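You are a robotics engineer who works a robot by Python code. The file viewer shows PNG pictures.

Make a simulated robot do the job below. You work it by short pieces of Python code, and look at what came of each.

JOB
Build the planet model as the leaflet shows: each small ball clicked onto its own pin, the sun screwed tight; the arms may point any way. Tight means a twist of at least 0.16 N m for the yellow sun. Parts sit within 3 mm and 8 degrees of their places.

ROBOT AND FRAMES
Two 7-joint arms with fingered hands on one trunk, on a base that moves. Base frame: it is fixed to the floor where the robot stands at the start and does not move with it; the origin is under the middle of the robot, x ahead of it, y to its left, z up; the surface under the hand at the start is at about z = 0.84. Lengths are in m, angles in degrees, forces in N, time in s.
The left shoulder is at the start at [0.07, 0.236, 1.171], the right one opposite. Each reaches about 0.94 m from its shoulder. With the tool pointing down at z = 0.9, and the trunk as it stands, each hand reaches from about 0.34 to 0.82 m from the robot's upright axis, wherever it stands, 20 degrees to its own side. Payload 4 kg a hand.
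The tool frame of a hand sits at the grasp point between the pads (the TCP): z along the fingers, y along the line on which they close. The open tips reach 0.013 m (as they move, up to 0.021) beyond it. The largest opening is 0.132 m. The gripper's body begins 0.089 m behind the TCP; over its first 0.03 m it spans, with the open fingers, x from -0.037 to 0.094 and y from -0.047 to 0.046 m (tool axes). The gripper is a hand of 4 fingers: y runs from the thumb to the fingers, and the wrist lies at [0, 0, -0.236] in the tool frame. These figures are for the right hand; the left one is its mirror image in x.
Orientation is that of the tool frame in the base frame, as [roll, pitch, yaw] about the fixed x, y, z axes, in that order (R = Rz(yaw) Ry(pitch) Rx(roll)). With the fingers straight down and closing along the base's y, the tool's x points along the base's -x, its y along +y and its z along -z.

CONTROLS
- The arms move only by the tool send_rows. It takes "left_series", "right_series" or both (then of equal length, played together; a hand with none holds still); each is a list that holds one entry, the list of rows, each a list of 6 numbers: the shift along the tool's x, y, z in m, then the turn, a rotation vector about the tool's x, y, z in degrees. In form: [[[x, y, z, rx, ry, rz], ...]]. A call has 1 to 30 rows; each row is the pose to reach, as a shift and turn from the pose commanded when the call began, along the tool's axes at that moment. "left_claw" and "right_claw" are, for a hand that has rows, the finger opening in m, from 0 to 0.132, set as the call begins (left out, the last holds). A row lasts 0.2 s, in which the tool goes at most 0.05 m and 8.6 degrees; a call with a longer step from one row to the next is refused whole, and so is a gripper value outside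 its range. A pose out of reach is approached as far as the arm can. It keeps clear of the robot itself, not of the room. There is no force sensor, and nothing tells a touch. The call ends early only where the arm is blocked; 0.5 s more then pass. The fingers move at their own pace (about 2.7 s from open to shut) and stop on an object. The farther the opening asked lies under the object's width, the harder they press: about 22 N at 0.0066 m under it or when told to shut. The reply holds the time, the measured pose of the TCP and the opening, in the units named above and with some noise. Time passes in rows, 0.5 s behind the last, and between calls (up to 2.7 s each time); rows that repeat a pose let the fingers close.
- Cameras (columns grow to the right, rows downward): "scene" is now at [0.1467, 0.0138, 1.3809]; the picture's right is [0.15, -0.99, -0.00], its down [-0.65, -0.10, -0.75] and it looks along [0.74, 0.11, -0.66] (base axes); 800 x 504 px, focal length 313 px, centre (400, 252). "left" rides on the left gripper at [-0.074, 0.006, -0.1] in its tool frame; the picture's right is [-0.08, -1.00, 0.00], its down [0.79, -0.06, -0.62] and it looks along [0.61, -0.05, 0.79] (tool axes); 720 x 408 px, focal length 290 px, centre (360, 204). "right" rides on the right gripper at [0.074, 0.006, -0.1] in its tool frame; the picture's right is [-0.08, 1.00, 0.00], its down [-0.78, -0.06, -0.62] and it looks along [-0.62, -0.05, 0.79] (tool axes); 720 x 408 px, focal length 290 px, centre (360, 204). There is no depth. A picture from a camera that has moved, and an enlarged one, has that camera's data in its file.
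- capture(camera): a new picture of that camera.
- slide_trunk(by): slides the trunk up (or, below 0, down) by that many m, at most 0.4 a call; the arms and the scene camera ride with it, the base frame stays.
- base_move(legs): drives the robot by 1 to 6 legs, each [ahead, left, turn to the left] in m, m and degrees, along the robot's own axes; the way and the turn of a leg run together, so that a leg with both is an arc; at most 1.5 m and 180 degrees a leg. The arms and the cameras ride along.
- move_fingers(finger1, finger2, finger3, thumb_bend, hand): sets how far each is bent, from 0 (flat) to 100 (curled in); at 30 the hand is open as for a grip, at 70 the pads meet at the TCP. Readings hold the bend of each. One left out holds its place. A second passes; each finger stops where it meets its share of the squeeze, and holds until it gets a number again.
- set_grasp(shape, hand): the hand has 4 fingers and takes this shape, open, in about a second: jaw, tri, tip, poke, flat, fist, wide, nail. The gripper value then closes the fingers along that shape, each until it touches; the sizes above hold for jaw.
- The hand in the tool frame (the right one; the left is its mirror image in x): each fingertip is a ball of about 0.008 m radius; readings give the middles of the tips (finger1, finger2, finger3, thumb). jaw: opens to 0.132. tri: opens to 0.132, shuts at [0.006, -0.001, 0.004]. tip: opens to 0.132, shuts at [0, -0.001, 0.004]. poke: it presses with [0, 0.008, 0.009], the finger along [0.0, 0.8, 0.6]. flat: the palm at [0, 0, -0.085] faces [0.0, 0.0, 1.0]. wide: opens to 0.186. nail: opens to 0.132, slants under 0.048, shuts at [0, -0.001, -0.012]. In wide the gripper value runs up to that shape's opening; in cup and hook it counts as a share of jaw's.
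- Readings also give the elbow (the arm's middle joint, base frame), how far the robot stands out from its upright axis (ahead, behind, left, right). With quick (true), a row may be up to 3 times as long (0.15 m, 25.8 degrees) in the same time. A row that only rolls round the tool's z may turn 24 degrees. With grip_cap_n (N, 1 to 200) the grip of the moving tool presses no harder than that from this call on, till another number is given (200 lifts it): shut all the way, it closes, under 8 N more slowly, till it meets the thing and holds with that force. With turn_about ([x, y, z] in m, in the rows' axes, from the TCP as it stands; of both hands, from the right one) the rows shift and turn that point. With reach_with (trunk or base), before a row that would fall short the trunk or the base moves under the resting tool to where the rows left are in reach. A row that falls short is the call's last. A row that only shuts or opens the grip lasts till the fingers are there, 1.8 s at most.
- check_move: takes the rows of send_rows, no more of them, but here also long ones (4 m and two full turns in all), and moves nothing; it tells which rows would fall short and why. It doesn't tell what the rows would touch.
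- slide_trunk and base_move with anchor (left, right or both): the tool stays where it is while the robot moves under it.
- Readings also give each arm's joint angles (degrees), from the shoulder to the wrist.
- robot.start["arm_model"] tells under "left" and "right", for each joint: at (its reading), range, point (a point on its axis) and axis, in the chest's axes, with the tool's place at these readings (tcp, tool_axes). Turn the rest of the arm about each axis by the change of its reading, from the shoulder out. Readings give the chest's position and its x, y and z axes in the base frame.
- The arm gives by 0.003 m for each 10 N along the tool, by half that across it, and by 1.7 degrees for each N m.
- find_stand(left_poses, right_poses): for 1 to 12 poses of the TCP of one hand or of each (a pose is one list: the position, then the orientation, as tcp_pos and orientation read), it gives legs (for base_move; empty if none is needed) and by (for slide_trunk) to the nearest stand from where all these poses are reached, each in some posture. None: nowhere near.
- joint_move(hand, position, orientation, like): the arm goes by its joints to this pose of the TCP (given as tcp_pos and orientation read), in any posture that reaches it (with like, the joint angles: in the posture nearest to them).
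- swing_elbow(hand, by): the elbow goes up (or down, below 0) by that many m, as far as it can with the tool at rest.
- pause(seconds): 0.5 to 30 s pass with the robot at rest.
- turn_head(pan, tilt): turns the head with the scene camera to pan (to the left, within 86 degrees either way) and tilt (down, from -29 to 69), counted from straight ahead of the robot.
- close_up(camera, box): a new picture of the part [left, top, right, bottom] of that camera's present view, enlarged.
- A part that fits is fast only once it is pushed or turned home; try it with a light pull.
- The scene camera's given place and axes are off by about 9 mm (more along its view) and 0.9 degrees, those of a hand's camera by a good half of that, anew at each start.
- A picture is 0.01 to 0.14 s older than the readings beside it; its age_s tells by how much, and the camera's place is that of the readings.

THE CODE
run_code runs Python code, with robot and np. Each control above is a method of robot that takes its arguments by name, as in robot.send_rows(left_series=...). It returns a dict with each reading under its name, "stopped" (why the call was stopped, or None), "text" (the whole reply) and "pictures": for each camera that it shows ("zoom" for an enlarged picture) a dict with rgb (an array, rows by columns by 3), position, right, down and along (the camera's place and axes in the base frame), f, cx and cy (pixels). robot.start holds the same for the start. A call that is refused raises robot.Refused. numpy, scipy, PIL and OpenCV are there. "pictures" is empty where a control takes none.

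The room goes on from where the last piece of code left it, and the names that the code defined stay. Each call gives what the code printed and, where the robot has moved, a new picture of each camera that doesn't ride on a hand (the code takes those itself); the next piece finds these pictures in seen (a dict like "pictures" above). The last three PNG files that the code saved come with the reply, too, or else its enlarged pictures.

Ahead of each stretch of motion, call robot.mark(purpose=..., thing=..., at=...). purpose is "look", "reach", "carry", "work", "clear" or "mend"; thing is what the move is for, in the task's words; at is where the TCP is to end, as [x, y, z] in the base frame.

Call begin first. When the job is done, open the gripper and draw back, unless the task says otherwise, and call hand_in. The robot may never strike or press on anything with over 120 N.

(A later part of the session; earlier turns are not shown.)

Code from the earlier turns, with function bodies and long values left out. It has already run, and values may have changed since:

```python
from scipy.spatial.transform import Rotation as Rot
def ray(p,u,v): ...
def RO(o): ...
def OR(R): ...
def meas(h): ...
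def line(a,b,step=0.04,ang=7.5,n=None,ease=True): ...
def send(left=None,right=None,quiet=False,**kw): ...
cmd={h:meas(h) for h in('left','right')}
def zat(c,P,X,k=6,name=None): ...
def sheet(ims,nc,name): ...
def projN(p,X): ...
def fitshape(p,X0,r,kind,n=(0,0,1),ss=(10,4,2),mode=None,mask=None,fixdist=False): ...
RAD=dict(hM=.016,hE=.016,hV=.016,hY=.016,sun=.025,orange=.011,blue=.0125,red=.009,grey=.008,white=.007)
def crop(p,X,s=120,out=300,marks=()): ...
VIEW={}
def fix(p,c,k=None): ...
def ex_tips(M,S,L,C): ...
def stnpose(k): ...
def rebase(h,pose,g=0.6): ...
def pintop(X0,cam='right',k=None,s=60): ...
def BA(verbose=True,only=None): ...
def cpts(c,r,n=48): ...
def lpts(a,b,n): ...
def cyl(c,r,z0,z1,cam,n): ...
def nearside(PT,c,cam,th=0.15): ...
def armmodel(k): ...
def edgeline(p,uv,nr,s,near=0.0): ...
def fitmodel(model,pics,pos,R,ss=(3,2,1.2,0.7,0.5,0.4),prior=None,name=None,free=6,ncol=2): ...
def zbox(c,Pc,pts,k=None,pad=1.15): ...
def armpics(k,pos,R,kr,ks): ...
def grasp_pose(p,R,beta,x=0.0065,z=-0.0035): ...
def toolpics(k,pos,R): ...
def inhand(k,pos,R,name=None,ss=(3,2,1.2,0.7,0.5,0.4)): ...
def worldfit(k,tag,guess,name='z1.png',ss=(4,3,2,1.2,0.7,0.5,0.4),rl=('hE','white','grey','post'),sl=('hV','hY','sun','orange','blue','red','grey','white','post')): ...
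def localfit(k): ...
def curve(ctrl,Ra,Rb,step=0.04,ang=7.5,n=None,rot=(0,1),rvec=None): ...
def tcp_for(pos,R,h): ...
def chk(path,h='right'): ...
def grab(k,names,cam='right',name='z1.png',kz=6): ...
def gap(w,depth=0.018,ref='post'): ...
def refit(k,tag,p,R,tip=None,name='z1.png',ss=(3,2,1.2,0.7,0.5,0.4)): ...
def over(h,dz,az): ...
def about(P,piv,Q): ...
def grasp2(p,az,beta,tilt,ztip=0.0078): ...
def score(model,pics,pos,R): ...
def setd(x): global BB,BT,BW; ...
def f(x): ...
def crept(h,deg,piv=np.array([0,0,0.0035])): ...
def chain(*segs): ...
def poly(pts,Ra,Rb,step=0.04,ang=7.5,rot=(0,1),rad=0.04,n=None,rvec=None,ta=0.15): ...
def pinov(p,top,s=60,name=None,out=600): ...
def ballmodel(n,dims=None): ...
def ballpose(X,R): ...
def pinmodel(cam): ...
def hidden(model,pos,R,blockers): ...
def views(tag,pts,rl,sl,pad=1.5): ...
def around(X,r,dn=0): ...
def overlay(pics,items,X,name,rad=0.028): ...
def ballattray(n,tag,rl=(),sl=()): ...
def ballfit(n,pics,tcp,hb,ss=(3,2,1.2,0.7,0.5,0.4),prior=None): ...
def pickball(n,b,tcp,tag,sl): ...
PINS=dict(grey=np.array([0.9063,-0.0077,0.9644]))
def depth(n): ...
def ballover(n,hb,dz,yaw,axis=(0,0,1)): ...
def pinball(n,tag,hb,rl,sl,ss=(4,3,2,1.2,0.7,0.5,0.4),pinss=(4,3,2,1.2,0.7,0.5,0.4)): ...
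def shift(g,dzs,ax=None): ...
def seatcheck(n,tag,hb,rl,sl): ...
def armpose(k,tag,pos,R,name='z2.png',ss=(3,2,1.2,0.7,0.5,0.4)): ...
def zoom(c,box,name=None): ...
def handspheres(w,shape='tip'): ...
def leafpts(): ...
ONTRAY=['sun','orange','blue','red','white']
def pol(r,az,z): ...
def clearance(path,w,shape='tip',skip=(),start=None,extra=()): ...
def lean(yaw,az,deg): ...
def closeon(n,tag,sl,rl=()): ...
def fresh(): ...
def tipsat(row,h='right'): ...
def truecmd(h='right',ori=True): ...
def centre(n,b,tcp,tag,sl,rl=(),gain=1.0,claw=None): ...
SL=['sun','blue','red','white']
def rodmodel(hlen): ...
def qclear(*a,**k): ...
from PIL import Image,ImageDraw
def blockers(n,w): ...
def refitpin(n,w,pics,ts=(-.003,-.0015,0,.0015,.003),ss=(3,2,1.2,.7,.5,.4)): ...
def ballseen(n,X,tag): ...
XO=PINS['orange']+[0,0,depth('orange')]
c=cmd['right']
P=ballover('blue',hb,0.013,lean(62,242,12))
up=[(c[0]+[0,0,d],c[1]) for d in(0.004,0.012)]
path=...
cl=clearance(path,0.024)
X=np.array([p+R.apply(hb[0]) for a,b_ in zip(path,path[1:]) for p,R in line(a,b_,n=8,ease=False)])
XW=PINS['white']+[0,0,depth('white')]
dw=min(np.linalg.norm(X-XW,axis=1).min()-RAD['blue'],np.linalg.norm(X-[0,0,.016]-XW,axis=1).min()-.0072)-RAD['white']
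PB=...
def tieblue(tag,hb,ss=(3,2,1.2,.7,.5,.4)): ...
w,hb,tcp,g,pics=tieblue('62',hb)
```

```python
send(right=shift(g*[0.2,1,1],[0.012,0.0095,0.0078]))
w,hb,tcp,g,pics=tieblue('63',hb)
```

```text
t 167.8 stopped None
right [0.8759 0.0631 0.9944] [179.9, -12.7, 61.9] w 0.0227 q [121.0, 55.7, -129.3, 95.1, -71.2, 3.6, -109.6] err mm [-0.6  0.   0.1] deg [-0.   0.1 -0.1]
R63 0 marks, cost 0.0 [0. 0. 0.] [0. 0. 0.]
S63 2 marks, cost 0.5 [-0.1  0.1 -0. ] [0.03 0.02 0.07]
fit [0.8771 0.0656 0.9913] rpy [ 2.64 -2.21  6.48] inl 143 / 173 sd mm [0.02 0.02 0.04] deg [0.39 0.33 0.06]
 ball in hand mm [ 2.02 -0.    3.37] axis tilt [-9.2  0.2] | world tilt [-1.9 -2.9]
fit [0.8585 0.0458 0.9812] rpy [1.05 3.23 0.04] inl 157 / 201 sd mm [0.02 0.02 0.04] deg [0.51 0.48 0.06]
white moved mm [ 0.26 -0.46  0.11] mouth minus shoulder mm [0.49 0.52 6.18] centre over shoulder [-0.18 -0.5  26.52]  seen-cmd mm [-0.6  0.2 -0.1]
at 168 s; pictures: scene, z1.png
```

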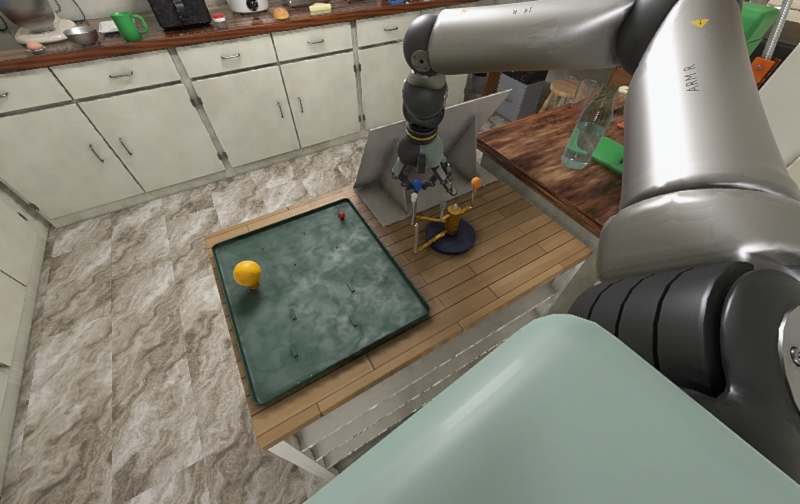

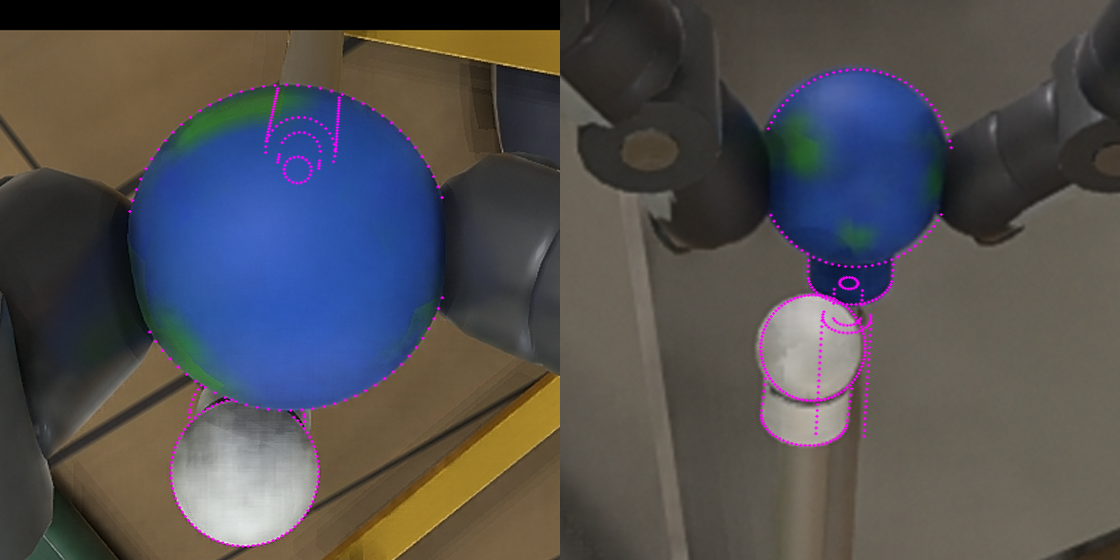

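```python
hb=(hb[0],cmd['right'][1].inv()*RO([0.5,-2,6.6]))
send(right=shift(np.array([0.4,0.0,6.4])*1e-3,[0.005,0.0035,0.0022]))
w,hb2,tcp,g,pics=tieblue('64',hb)
```

```text
t 169.4 stopped None
right [0.8763 0.0636 0.9908] [-180.0, -12.7, 61.9] w 0.0228 q [120.6, 55.9, -129.3, 95.1, -70.8, 3.3, -109.6] err mm [0.2 0.5 0.7] deg [ 0.   0.1 -0.1]
R64 0 marks, cost 0.0 [0. 0. 0.] [0. 0. 0.]
S64 2 marks, cost 0.5 [-0.1  0.1 -0. ] [0.03 0.02 0.07]
fit [0.8767 0.0674 0.9884] rpy [-2.56 -1.57  6.65] inl 113 / 160 sd mm [0.02 0.02 0.06] deg [0.53 0.45 0.06]
 ball in hand mm [ 1.98 -0.07  3.38] axis tilt [-13.7   2.7] | world tilt [-1.9  2.4]
fit [0.8583 0.0475 0.9801] rpy [-1.51  0.32 -0.  ] inl 161 / 195 sd mm [0.03 0.03 0.04] deg [0.56 0.41 0.06]
white moved mm [ 0.01  1.25 -1.01] mouth minus shoulder mm [ 0.28 -1.31  4.44] centre over shoulder [-0.38 -0.47 24.78]  seen-cmd mm [-0.6  1.9  1.2]
at 169 s; pictures: scene, z1.png
```

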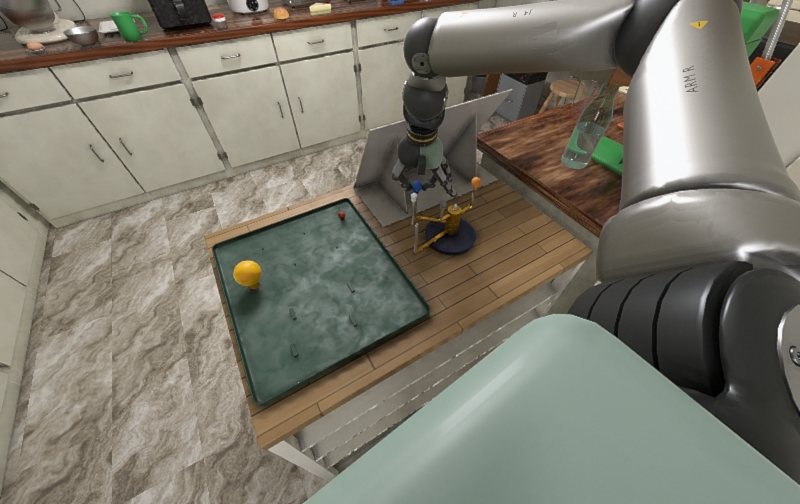

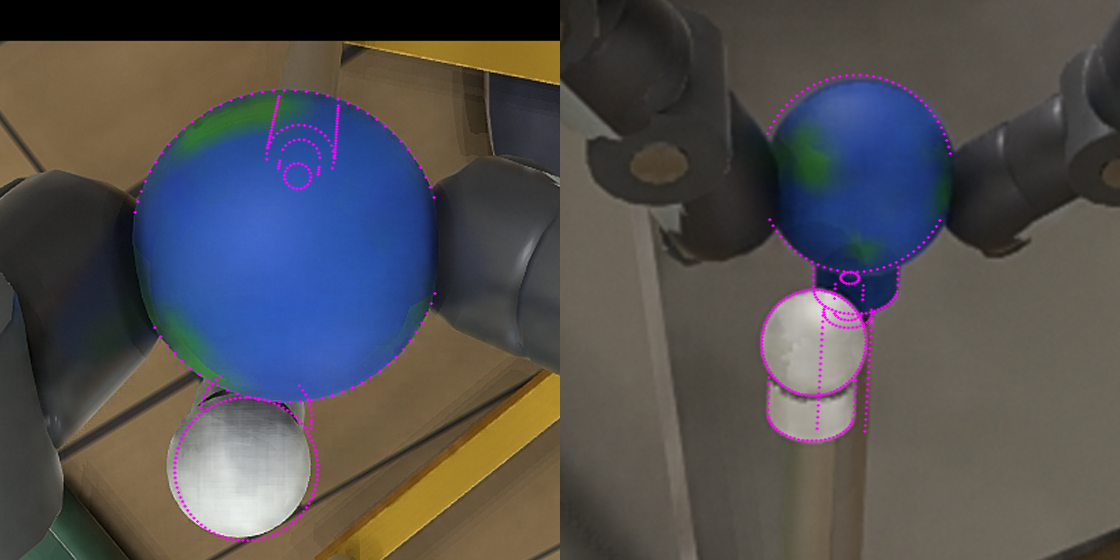

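```python
ballseen('orange',XO,'S64');ballseen('white',XW,'S64');ballseen('blue',PB+[0,0,depth('blue')],'S64')
full=fix(VIEW['S64']['full'],'scene','S64');ims=[]
acc=np.mean([zat('scene',full,PB,6)['rgb'].astype(float) for i in range(4)],0)
p=fix(zat('scene',full,PB,6),'scene','S64');p['rgb']=np.clip((acc-25)*1.9,0,255).astype(np.uint8)
I=RO([0,0,0]);P_,T_=pinmodel(p['position']-PB);U=projN(p,P_+PB)
s=0.022*p['f']/np.linalg.norm(PB-p['position'])
sheet([crop(p,PB,s,600,[]),crop(p,PB,s,600,[U])],2,'z1.png')
```

```text
orange off the expected place, mm right/down [0.1  0.26] 110
white off the expected place, mm right/down [-0.64  0.11] 99
blue off the expected place, mm right/down [ 0.14 -2.56] 89
at 169 s; pictures: z1.png
```

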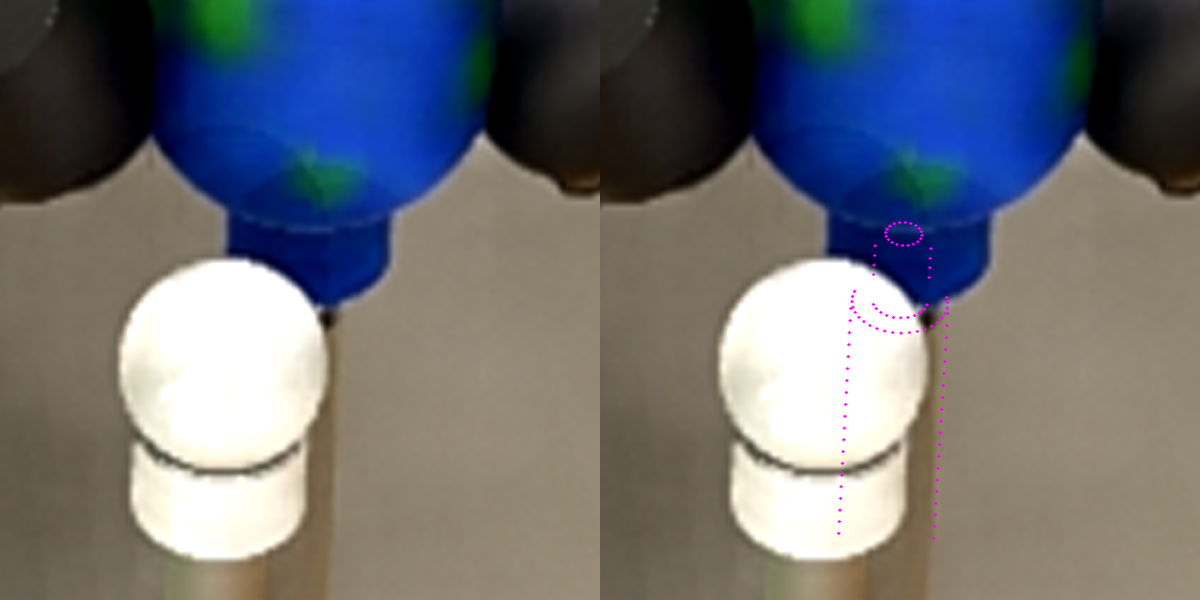

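```python
c0=cmd['right'];robot.mark(purpose='work',thing='blue ball',at=[0.876,0.063,0.987])
cs=(c0[0]+[-0.0003,0.0002,-0.0025],c0[1])
send(right=[(cs[0]+[0,0,d],cs[1]) for d in(0.0007,-0.0012,-0.003,-0.0048)])
def sceneballs(tag,L):
    grab(tag,SL,'scene',name=None);localfit(tag)
    return [ballseen(n,X,tag) for n,X in L]
XB=PB+[0,0,depth('blue')]
sceneballs('S65',[('orange',XO),('white',XW),('blue',XB)])
def pinzoom(tag,X,rad=0.022,name='z1.png'):
    full=fix(VIEW[tag]['full'],'scene',tag);p=fix(zat('scene',full,X,6),'scene',tag);p['rgb']=np.clip((p['rgb'].astype(float)-25)*1.5,0,255).astype(np.uint8)
    im=crop(p,X,rad*p['f']/np.linalg.norm(X-p['position']),600,[]);sheet([im],1,name);return im
im65=pinzoom('S65',PB+[0,0,.005],0.03)
```

```text
t 170.5 stopped None
right [0.8746 0.0646 0.9864] [-179.6, -12.9, 62.0] w 0.0227 q [119.9, 55.9, -129.2, 95.1, -70.0, 2.8, -109.5] err mm [-1.2  1.3  3.6] deg [0.4 0.4 0.1]
S65 2 marks, cost 0.5 [-0.1  0.1 -0. ] [0.03 0.02 0.07]
orange off the expected place, mm right/down [-2.2  -1.95] 116
white off the expected place, mm right/down [-3.98  1.55] 107
blue off the expected place, mm right/down [-2.78  0.26] 86
at 170 s; pictures: scene, z1.png
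```

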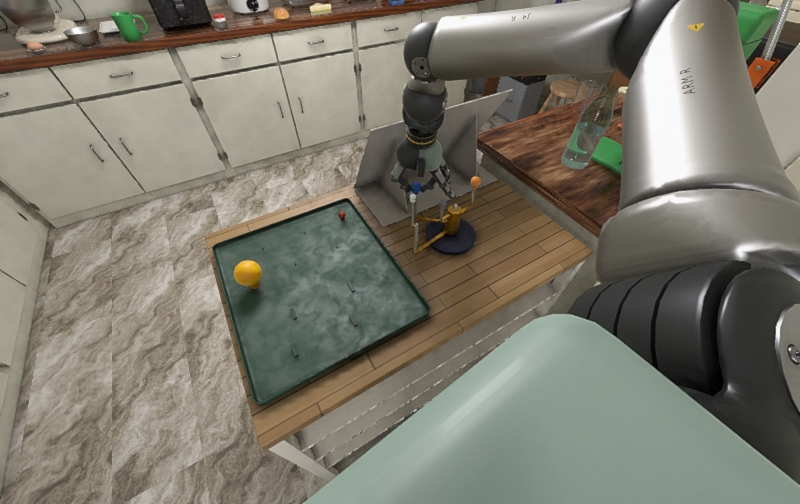

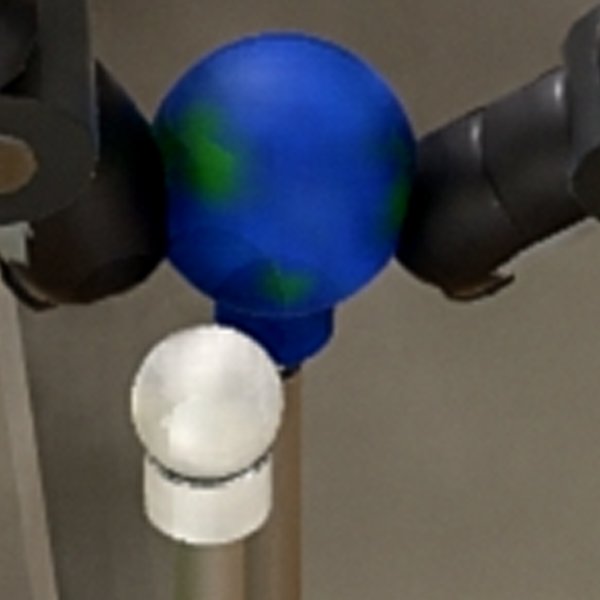

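```python
tp,tR=meas('right');Xb=tp+tR.apply(hb[0])
pics=views('66',around(Xb,RAD['blue']+.004)+around(PB,.006,.016)+around(XW,.014),[],SL,1.15);tcp=stnpose('R66')
XW2=XW+[-.003,.0026,-.002];I=RO([0,0,0])
bm=ballmodel('blue');mb=hidden(bm,Xb,I,[(XW2,RAD['white']+.001)])
w,h2,m=ballfit('blue',pics,tcp,hb,ss=(3,2,1.2,.7,.5,.4))
mw=hidden(ballmodel('white'),XW2,I,[(w[0],RAD['blue']+.0005)])
pw,Rw_=fitmodel(mw,pics,XW2,I,ss=(3,2,1.2,.7,.5,.4),prior=[.005,.005,.003,.03,.03,.001])
print('blue-white mm',np.round((w[0]-pw)*1e3,1),'seated would be',np.round((XB-XW)*1e3,1))
overlay(pics,[(m,*w),(mw,pw,Rw_)],(w[0]+pw)/2,'z1.png',rad=0.04)
Image.fromarray(pics[1]['rgb']).save('z2.png')
Image.fromarray(VIEW['R66']['full']['rgb']).save('z3.png')
```

```text
R66 0 marks, cost 0.0 [0. 0. 0.] [0. 0. 0.]
S66 2 marks, cost 0.5 [-0.1  0.1 -0. ] [0.03 0.02 0.07]
fit [0.8754 0.0678 0.9842] rpy [ 7.67 -4.8   6.29] inl 122 / 157 sd mm [0.02 0.02 0.05] deg [0.39 0.44 0.06]
 ball in hand mm [ 2.62 -0.21  2.04] axis tilt [-3.9 -0.1] | world tilt [-3.9 -8.1]
fit [0.8553 0.0487 0.9785] rpy [-1.95 -1.36  0.02] inl 156 / 179 sd mm [0.03 0.03 0.04] deg [0.39 0.33 0.06]
blue-white mm [20.  19.   5.7] seated would be [18.8 20.3  3.9]
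at 170 s; pictures: z1.png, z2.png, z3.png
```

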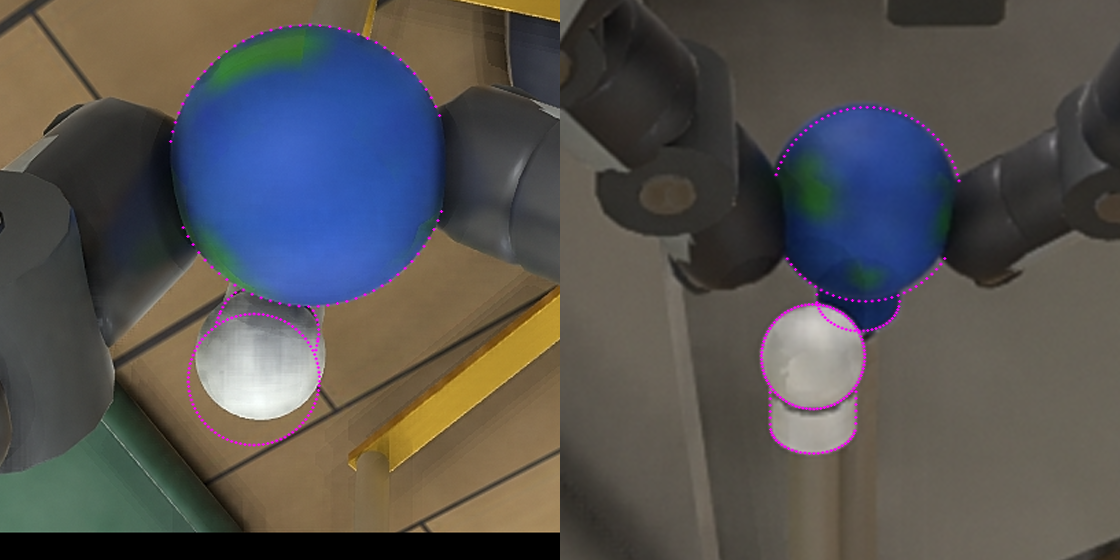

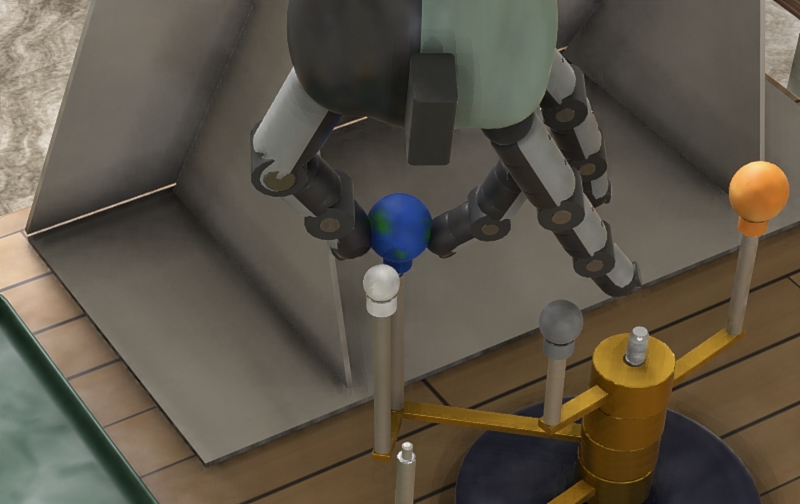

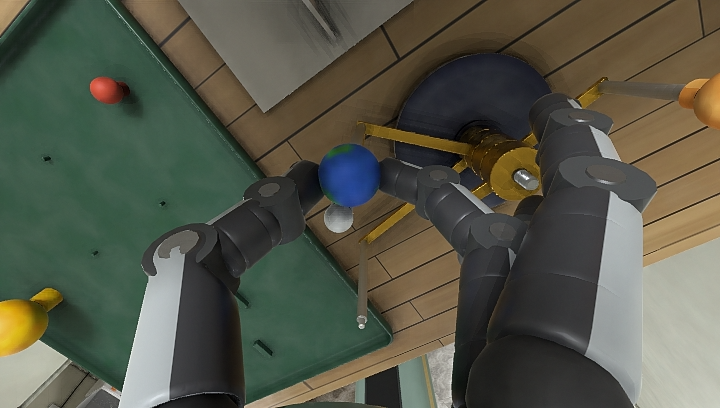

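```python
robot.mark(purpose='mend',thing='blue ball',at=[0.876,0.063,0.989])
send(right=[(cs[0]+[0,0,d],cs[1]) for d in(-0.002,0.0012)])
def fitpair(tag,hb,XW0,ss=(3,2,1.2,.7,.5,.4)):
    tp,tR=meas('right');Xb=tp+tR.apply(hb[0]);I=RO([0,0,0])
    pics=views(tag,around(Xb,RAD['blue']+.004)+around(PB,.006,.016)+around(XW0,.014),[],SL,1.15);tcp=stnpose('R'+tag)
    # white: each camera alone, then cross the rays
    out={}
    for n,X in(('white',XW0),('blue',Xb)):
        rs=[]
        for p in pics:
            s=p['f']/np.linalg.norm(X-p['position'])*1e-3
            o=fitshape(p,X,RAD[n],'s',ss=(3.5*s,1.5*s,0.6*s),fixdist=True);rs.append(ray(p,*o['uv']))
        A=sum(np.eye(3)-np.outer(d,d)/(d@d) for o,d in rs);Y=np.linalg.solve(A,sum((np.eye(3)-np.outer(d,d)/(d@d))@o for o,d in rs))
        out[n]=Y;print(n,Y,'miss mm',[round(np.linalg.norm(np.cross(Y-o,d))/np.linalg.norm(d)*1e3,2) for o,d in rs])
    print('blue-white mm',np.round((out['blue']-out['white'])*1e3,1),'seated would be',np.round((XB-XW)*1e3,1),'in hand',np.round(tcp[1].inv().apply(out['blue']-tcp[0])*1e3,1))
    overlay(pics,[(ballmodel('blue'),out['blue'],I),(ballmodel('white'),out['white'],I),(pinmodel,PB+out['white']-XW,I)],(out['blue']+out['white'])/2,'z1.png',rad=0.035)
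    return out,pics,tcp
out,pics,tcp=fitpair('67',hb,XW)
ballseen('orange',XO,'S67');im67=pinzoom('S67',PB+[0,0,.008],0.03,'z2.png')
```

```text
t 171.2 stopped None
right [0.8754 0.0624 0.9888] [-179.9, -12.8, 61.9] w 0.0227 q [120.3, 55.9, -129.1, 95.1, -70.7, 3.1, -109.6] err mm [-0.4 -0.9  0. ] deg [ 0.2  0.2 -0.1]
R67 0 marks, cost 0.0 [0. 0. 0.] [0. 0. 0.]
S67 2 marks, cost 0.5 [-0.1  0.1 -0. ] [0.03 0.02 0.07]
white [0.8582 0.0484 0.979 ] miss mm [np.float64(0.15), np.float64(0.15)]
blue [0.8767 0.0671 0.9871] miss mm [np.float64(0.19), np.float64(0.19)]
blue-white mm [18.5 18.7  8.1] seated would be [18.8 20.3  3.9] in hand [ 3.  -0.3  2. ]
orange off the expected place, mm right/down [ 0.02 -0.13] 118
at 171 s; pictures: scene, z1.png, z2.png
```

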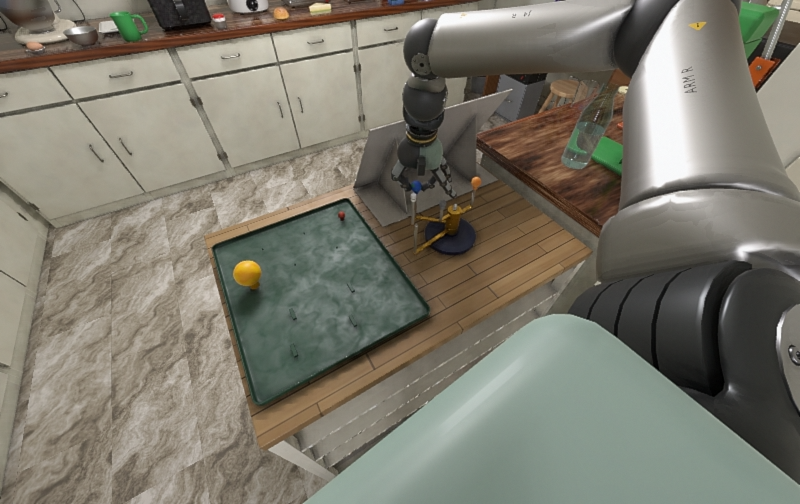

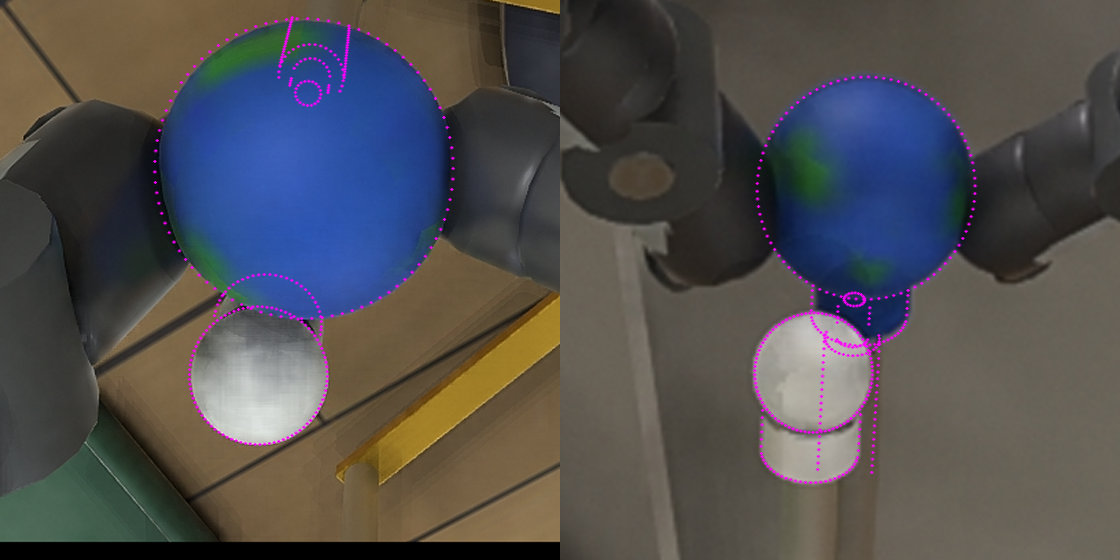

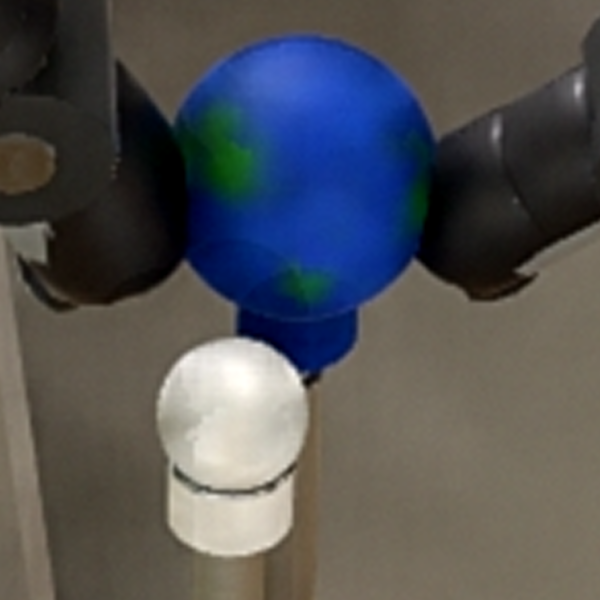

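```python
c=cmd['right'];M=c[0]+c[1].apply([0.0027,-0.0002,0.0024])+np.array([0.0011,0.0013,-0.0203])
Q=Rot.from_rotvec(np.radians(5)*np.array([-np.sin(np.radians(55)),np.cos(np.radians(55)),0]))
T=(M+Q.apply(c[0]-M)+np.array([-0.0005,0.00045,0.0002]),Q*c[1]);print(T[0]-c[0],OR(T[1]))
path=line(c,T,n=3,ease=False)
cl=clearance([(T[0]+[0,0,-.006],T[1])],0.024,skip=('pin blue',))
if cl>0.004:
    send(right=path)
    out,pics,tcp=fitpair('68',(np.array([0.0027,-0.0002,0.0024]),hb[1]),out['white'])
    ballseen('orange',XO,'S68');im68=pinzoom('S68',PB+[0,0,.008],0.03,'z2.png')
```

```text
[0.0006 0.002  0.0005] [-179.5234   -7.7906   61.92  ]
clear mm (row, sphere): {'white': (11, 0, 6), 'leaflet': (12, 0, 0), 'grey': (15, 0, 14), 'pin white': (18, 0, 6), 'pin grey': (23, 0, 14)}
t 172.2 stopped None
right [0.8761 0.0654 0.9896] [-179.6, -7.6, 61.9] w 0.0223 q [119.1, 53.9, -128.8, 89.1, -72.0, 9.9, -113.3] err mm [-0.3  0.1  0.3] deg [-0.2  0.  -0. ]
R68 0 marks, cost 0.0 [0. 0. 0.] [0. 0. 0.]
S68 2 marks, cost 0.5 [-0.1  0.1 -0. ] [0.03 0.02 0.07]
white [0.8579 0.0479 0.979 ] miss mm [np.float64(0.16), np.float64(0.16)]
blue [0.8773 0.0686 0.9872] miss mm [np.float64(0.23), np.float64(0.23)]
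blue-white mm [19.4 20.6  8.1] seated would be [18.8 20.3  3.9] in hand [ 2.4 -0.4  2.9]
orange off the expected place, mm right/down [-0.19 -0.23] 118
at 172 s; pictures: scene, z1.png, z2.png
```

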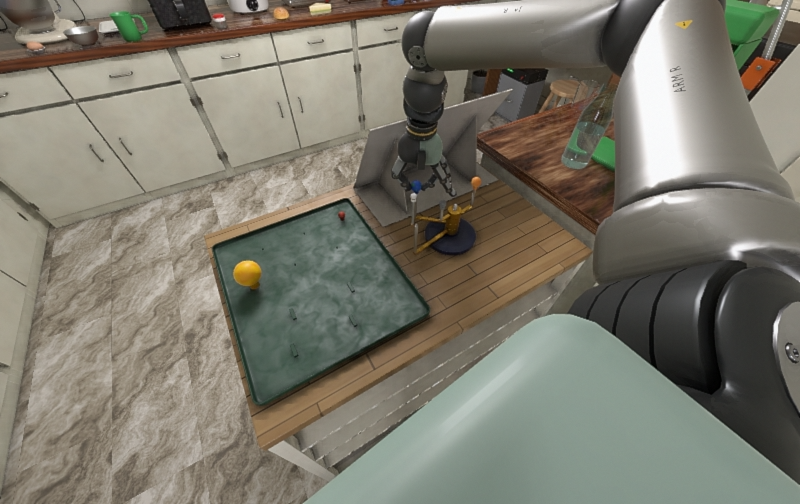

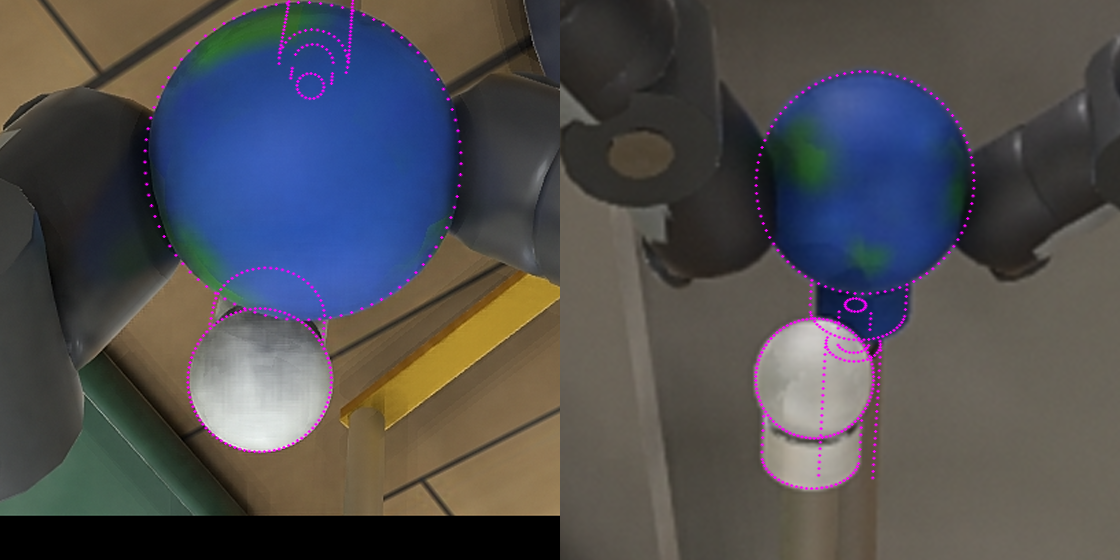

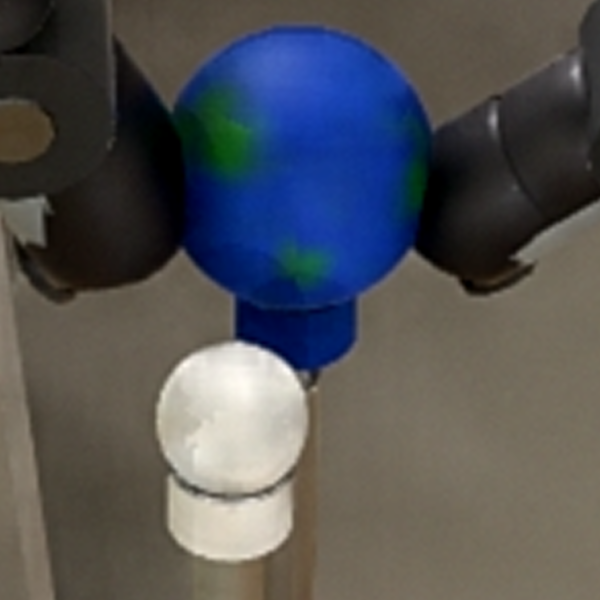

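```python
robot.mark(purpose='work',thing='blue ball',at=[0.8755,0.0655,0.985])
c=cmd['right']
send(right=[(c[0]+np.array([-0.0006,0.0003,-0.0008]),c[1]),(c[0]+np.array([-0.0007,0.0003,-0.0026]),c[1])])
out,pics,tcp=fitpair('69',(np.array([0.0024,-0.0003,0.0029]),hb[1]),out['white'])
ballseen('orange',XO,'S69');im69=pinzoom('S69',PB+[0,0,.008],0.03,'z2.png')
```

```text
t 173.7 stopped None
right [0.8753 0.0657 0.9876] [-179.6, -7.7, 62.1] w 0.0218 q [118.7, 53.7, -128.8, 89.0, -71.7, 9.8, -113.2] err mm [-0.4  0.1  0.9] deg [-0.1 -0.   0.2]
R69 0 marks, cost 0.0 [0. 0. 0.] [0. 0. 0.]
S69 2 marks, cost 0.5 [-0.1  0.1  0. ] [0.03 0.02 0.07]
white [0.8575 0.0474 0.9799] miss mm [np.float64(0.1), np.float64(0.1)]
blue [0.876  0.0693 0.9841] miss mm [np.float64(0.17), np.float64(0.17)]
blue-white mm [18.5 21.8  4.3] seated would be [18.8 20.3  3.9] in hand [ 2.7 -0.3  3.1]
orange off the expected place, mm right/down [-0.12 -0.16] 119
at 174 s; pictures: scene, z1.png, z2.png
```

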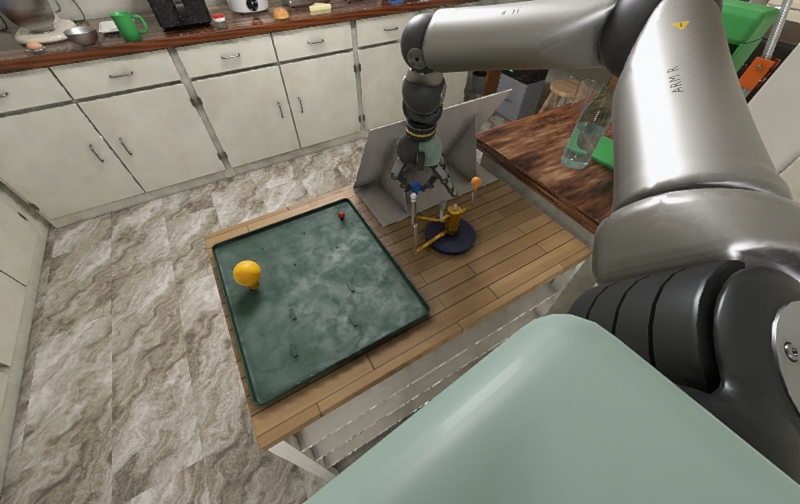

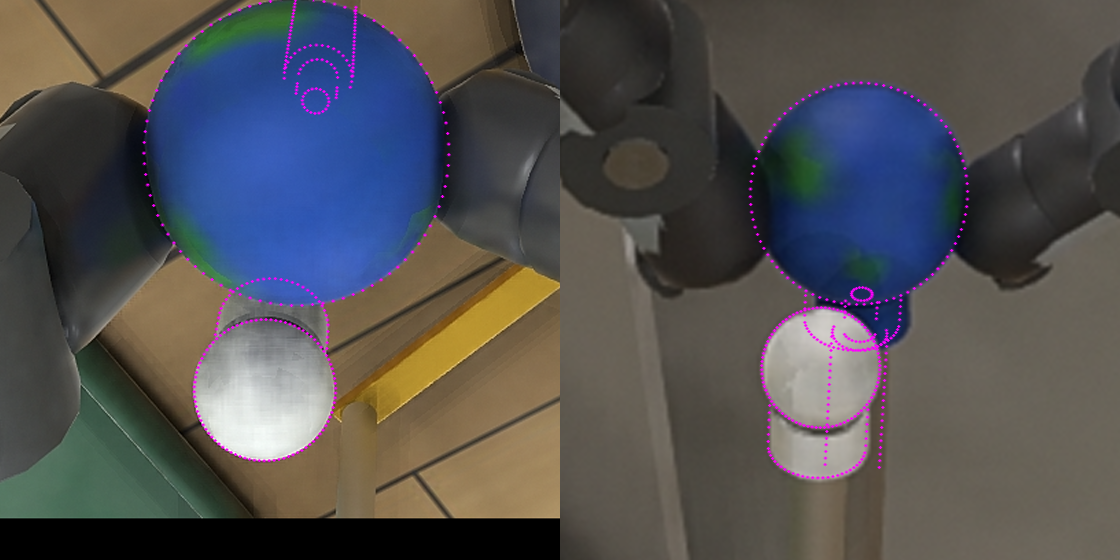

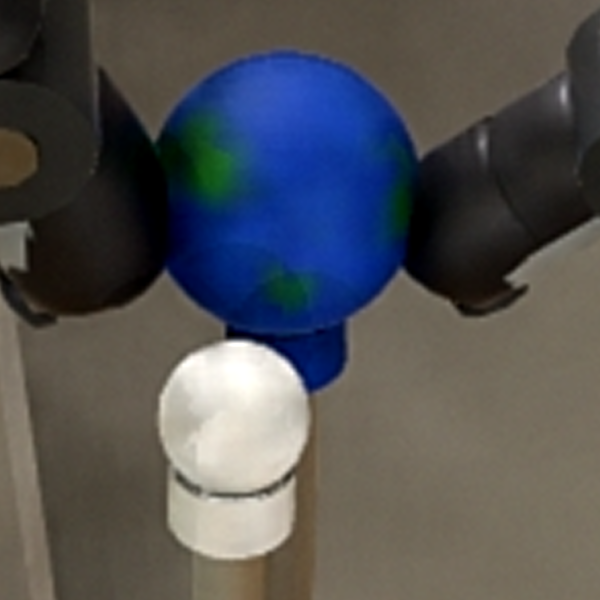

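```python
c=cmd['right'];cs=(c[0]+[0,0,-0.0005],c[1])
send(right=[(cs[0]+np.array([-0.12*k,0.1*k,-k])*1e-3,c[1]) for k in(0.8,2.2,3.4)])
out,pics,tcp=fitpair('70',(np.array([0.0024,-0.0003,0.0029]),hb[1]),out['white'])
ballseen('orange',XO,'S70');im70=pinzoom('S70',PB+[0,0,.008],0.03,'z2.png')
```

```text
t 174.7 stopped None
right [0.8733 0.0655 0.9837] [-179.7, -7.7, 61.9] w 0.0218 q [118.2, 53.6, -128.7, 88.9, -71.3, 9.6, -113.1] err mm [-2.  -0.5  0.9] deg [-0.2 -0.1 -0. ]
R70 0 marks, cost 0.0 [0. 0. 0.] [0. 0. 0.]
S70 2 marks, cost 0.5 [-0.1  0.1 -0. ] [0.03 0.01 0.07]
white [0.8565 0.0485 0.9784] miss mm [np.float64(0.02), np.float64(0.02)]
blue [0.875  0.0695 0.9819] miss mm [np.float64(0.02), np.float64(0.02)]
blue-white mm [18.5 21.   3.4] seated would be [18.8 20.3  3.9] in hand [ 3.  -0.4  2.6]
orange off the expected place, mm right/down [-1.37 -1.23] 118
at 175 s; pictures: scene, z1.png, z2.png
```

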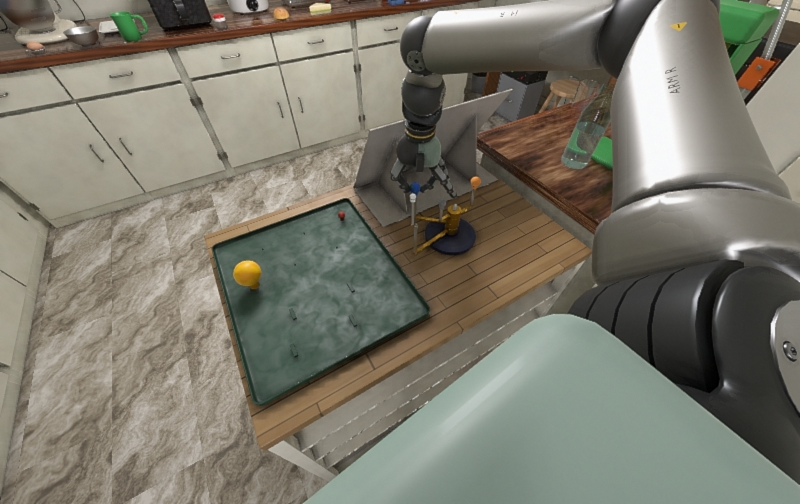

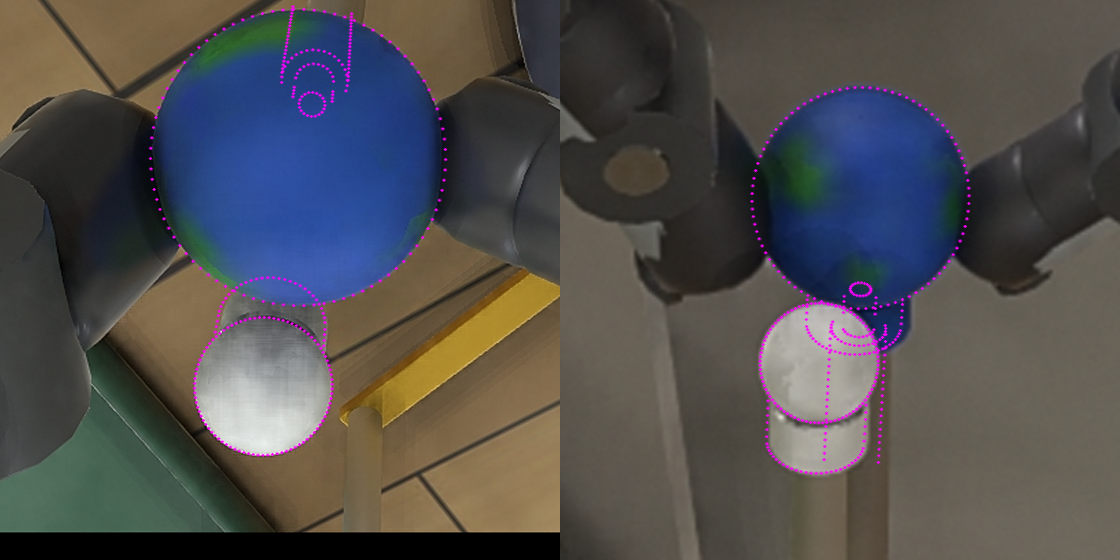

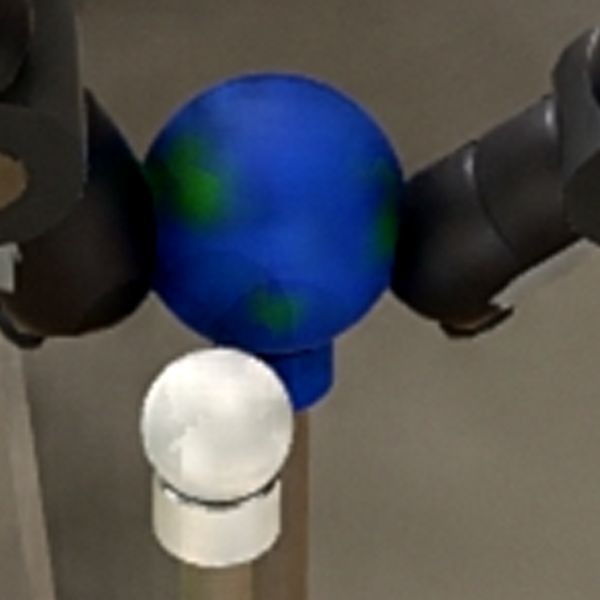

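```python
send(right=[(cs[0]+np.array([0.2*k,-0.2*k,k])*1e-3,cs[1]) for k in(-1,1,2.7)])
out,pics,tcp=fitpair('71',(np.array([0.0024,-0.0003,0.0029]),hb[1]),out['white']+[0.002,-0.002,0.003])
ballseen('orange',XO,'S71');im71=pinzoom('S71',PB+[0,0,.008],0.03,'z2.png')
```

```text
t 175.6 stopped None
right [0.8749 0.0649 0.9892] [-179.7, -7.7, 61.9] w 0.0218 q [118.9, 53.7, -128.6, 89.0, -72.0, 9.8, -113.3] err mm [-1.4 -0.2  0.3] deg [-0.2 -0.1 -0. ]
R71 0 marks, cost 0.0 [0. 0. 0.] [0. 0. 0.]
S71 2 marks, cost 0.5 [-0.1  0.1 -0. ] [0.04 0.02 0.07]
white [0.8581 0.0471 0.9802] miss mm [np.float64(0.24), np.float64(0.24)]
blue [0.8762 0.069  0.9868] miss mm [np.float64(0.31), np.float64(0.31)]
blue-white mm [18.2 21.9  6.6] seated would be [18.8 20.3  3.9] in hand [ 2.8 -0.7  3.1]
orange off the expected place, mm right/down [ 0.19 -0.  ] 115
at 176 s; pictures: scene, z1.png, z2.png
```

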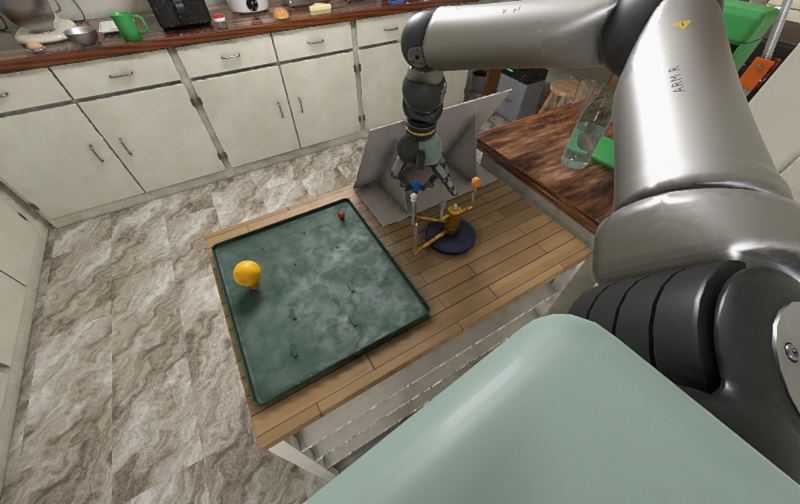

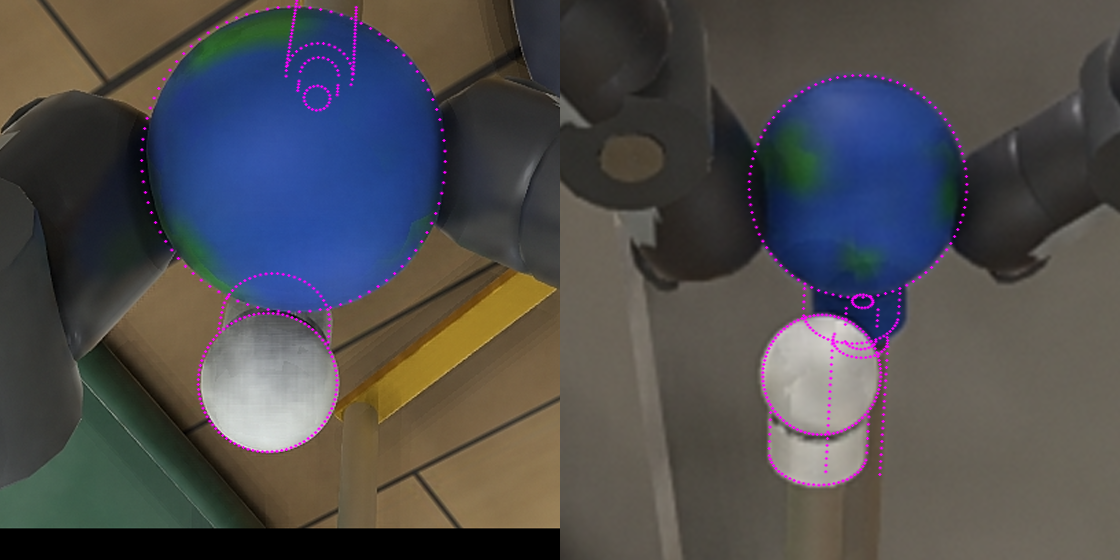

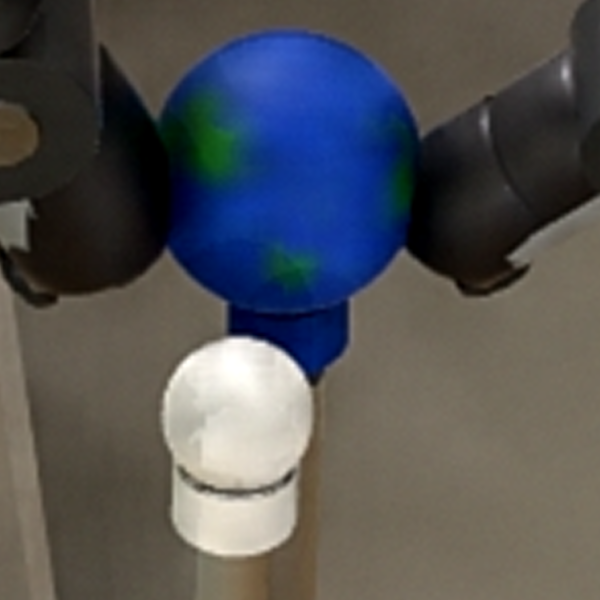

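```python
inw=np.array([0.74,-0.67,0])
send(right=[(cs[0]+(inw*0.2*max(k,0)+[0,0,-k])*1e-3,cs[1]) for k in(-1,1,3,4.5,5.5)])
out,pics,tcp=fitpair('72',(np.array([0.0024,-0.0003,0.0029]),hb[1]),np.array([0.857,0.048,0.979]))
ballseen('orange',XO,'S72');im72=pinzoom('S72',PB+[0,0,.008],0.03,'z2.png')
```

```text
t 177.1 stopped None
right [0.8753 0.0663 0.983 ] [-179.3, -7.8, 62.1] w 0.0219 q [118.1, 54.0, -128.6, 89.1, -71.2, 9.3, -113.3] err mm [-1.2  1.4  2.3] deg [0.1 0.2 0.2]
R72 0 marks, cost 0.0 [0. 0. 0.] [0. 0. 0.]
S72 2 marks, cost 0.5 [-0.1  0.1 -0. ] [0.03 0.02 0.07]
white [0.8573 0.0502 0.9773] miss mm [np.float64(0.23), np.float64(0.23)]
blue [0.8764 0.0705 0.9806] miss mm [np.float64(0.26), np.float64(0.26)]
blue-white mm [19.1 20.3  3.3] seated would be [18.8 20.3  3.9] in hand [ 3.  -0.6  2.6]
orange off the expected place, mm right/down [-1.48 -1.45] 118
at 177 s; pictures: scene, z1.png, z2.png
```

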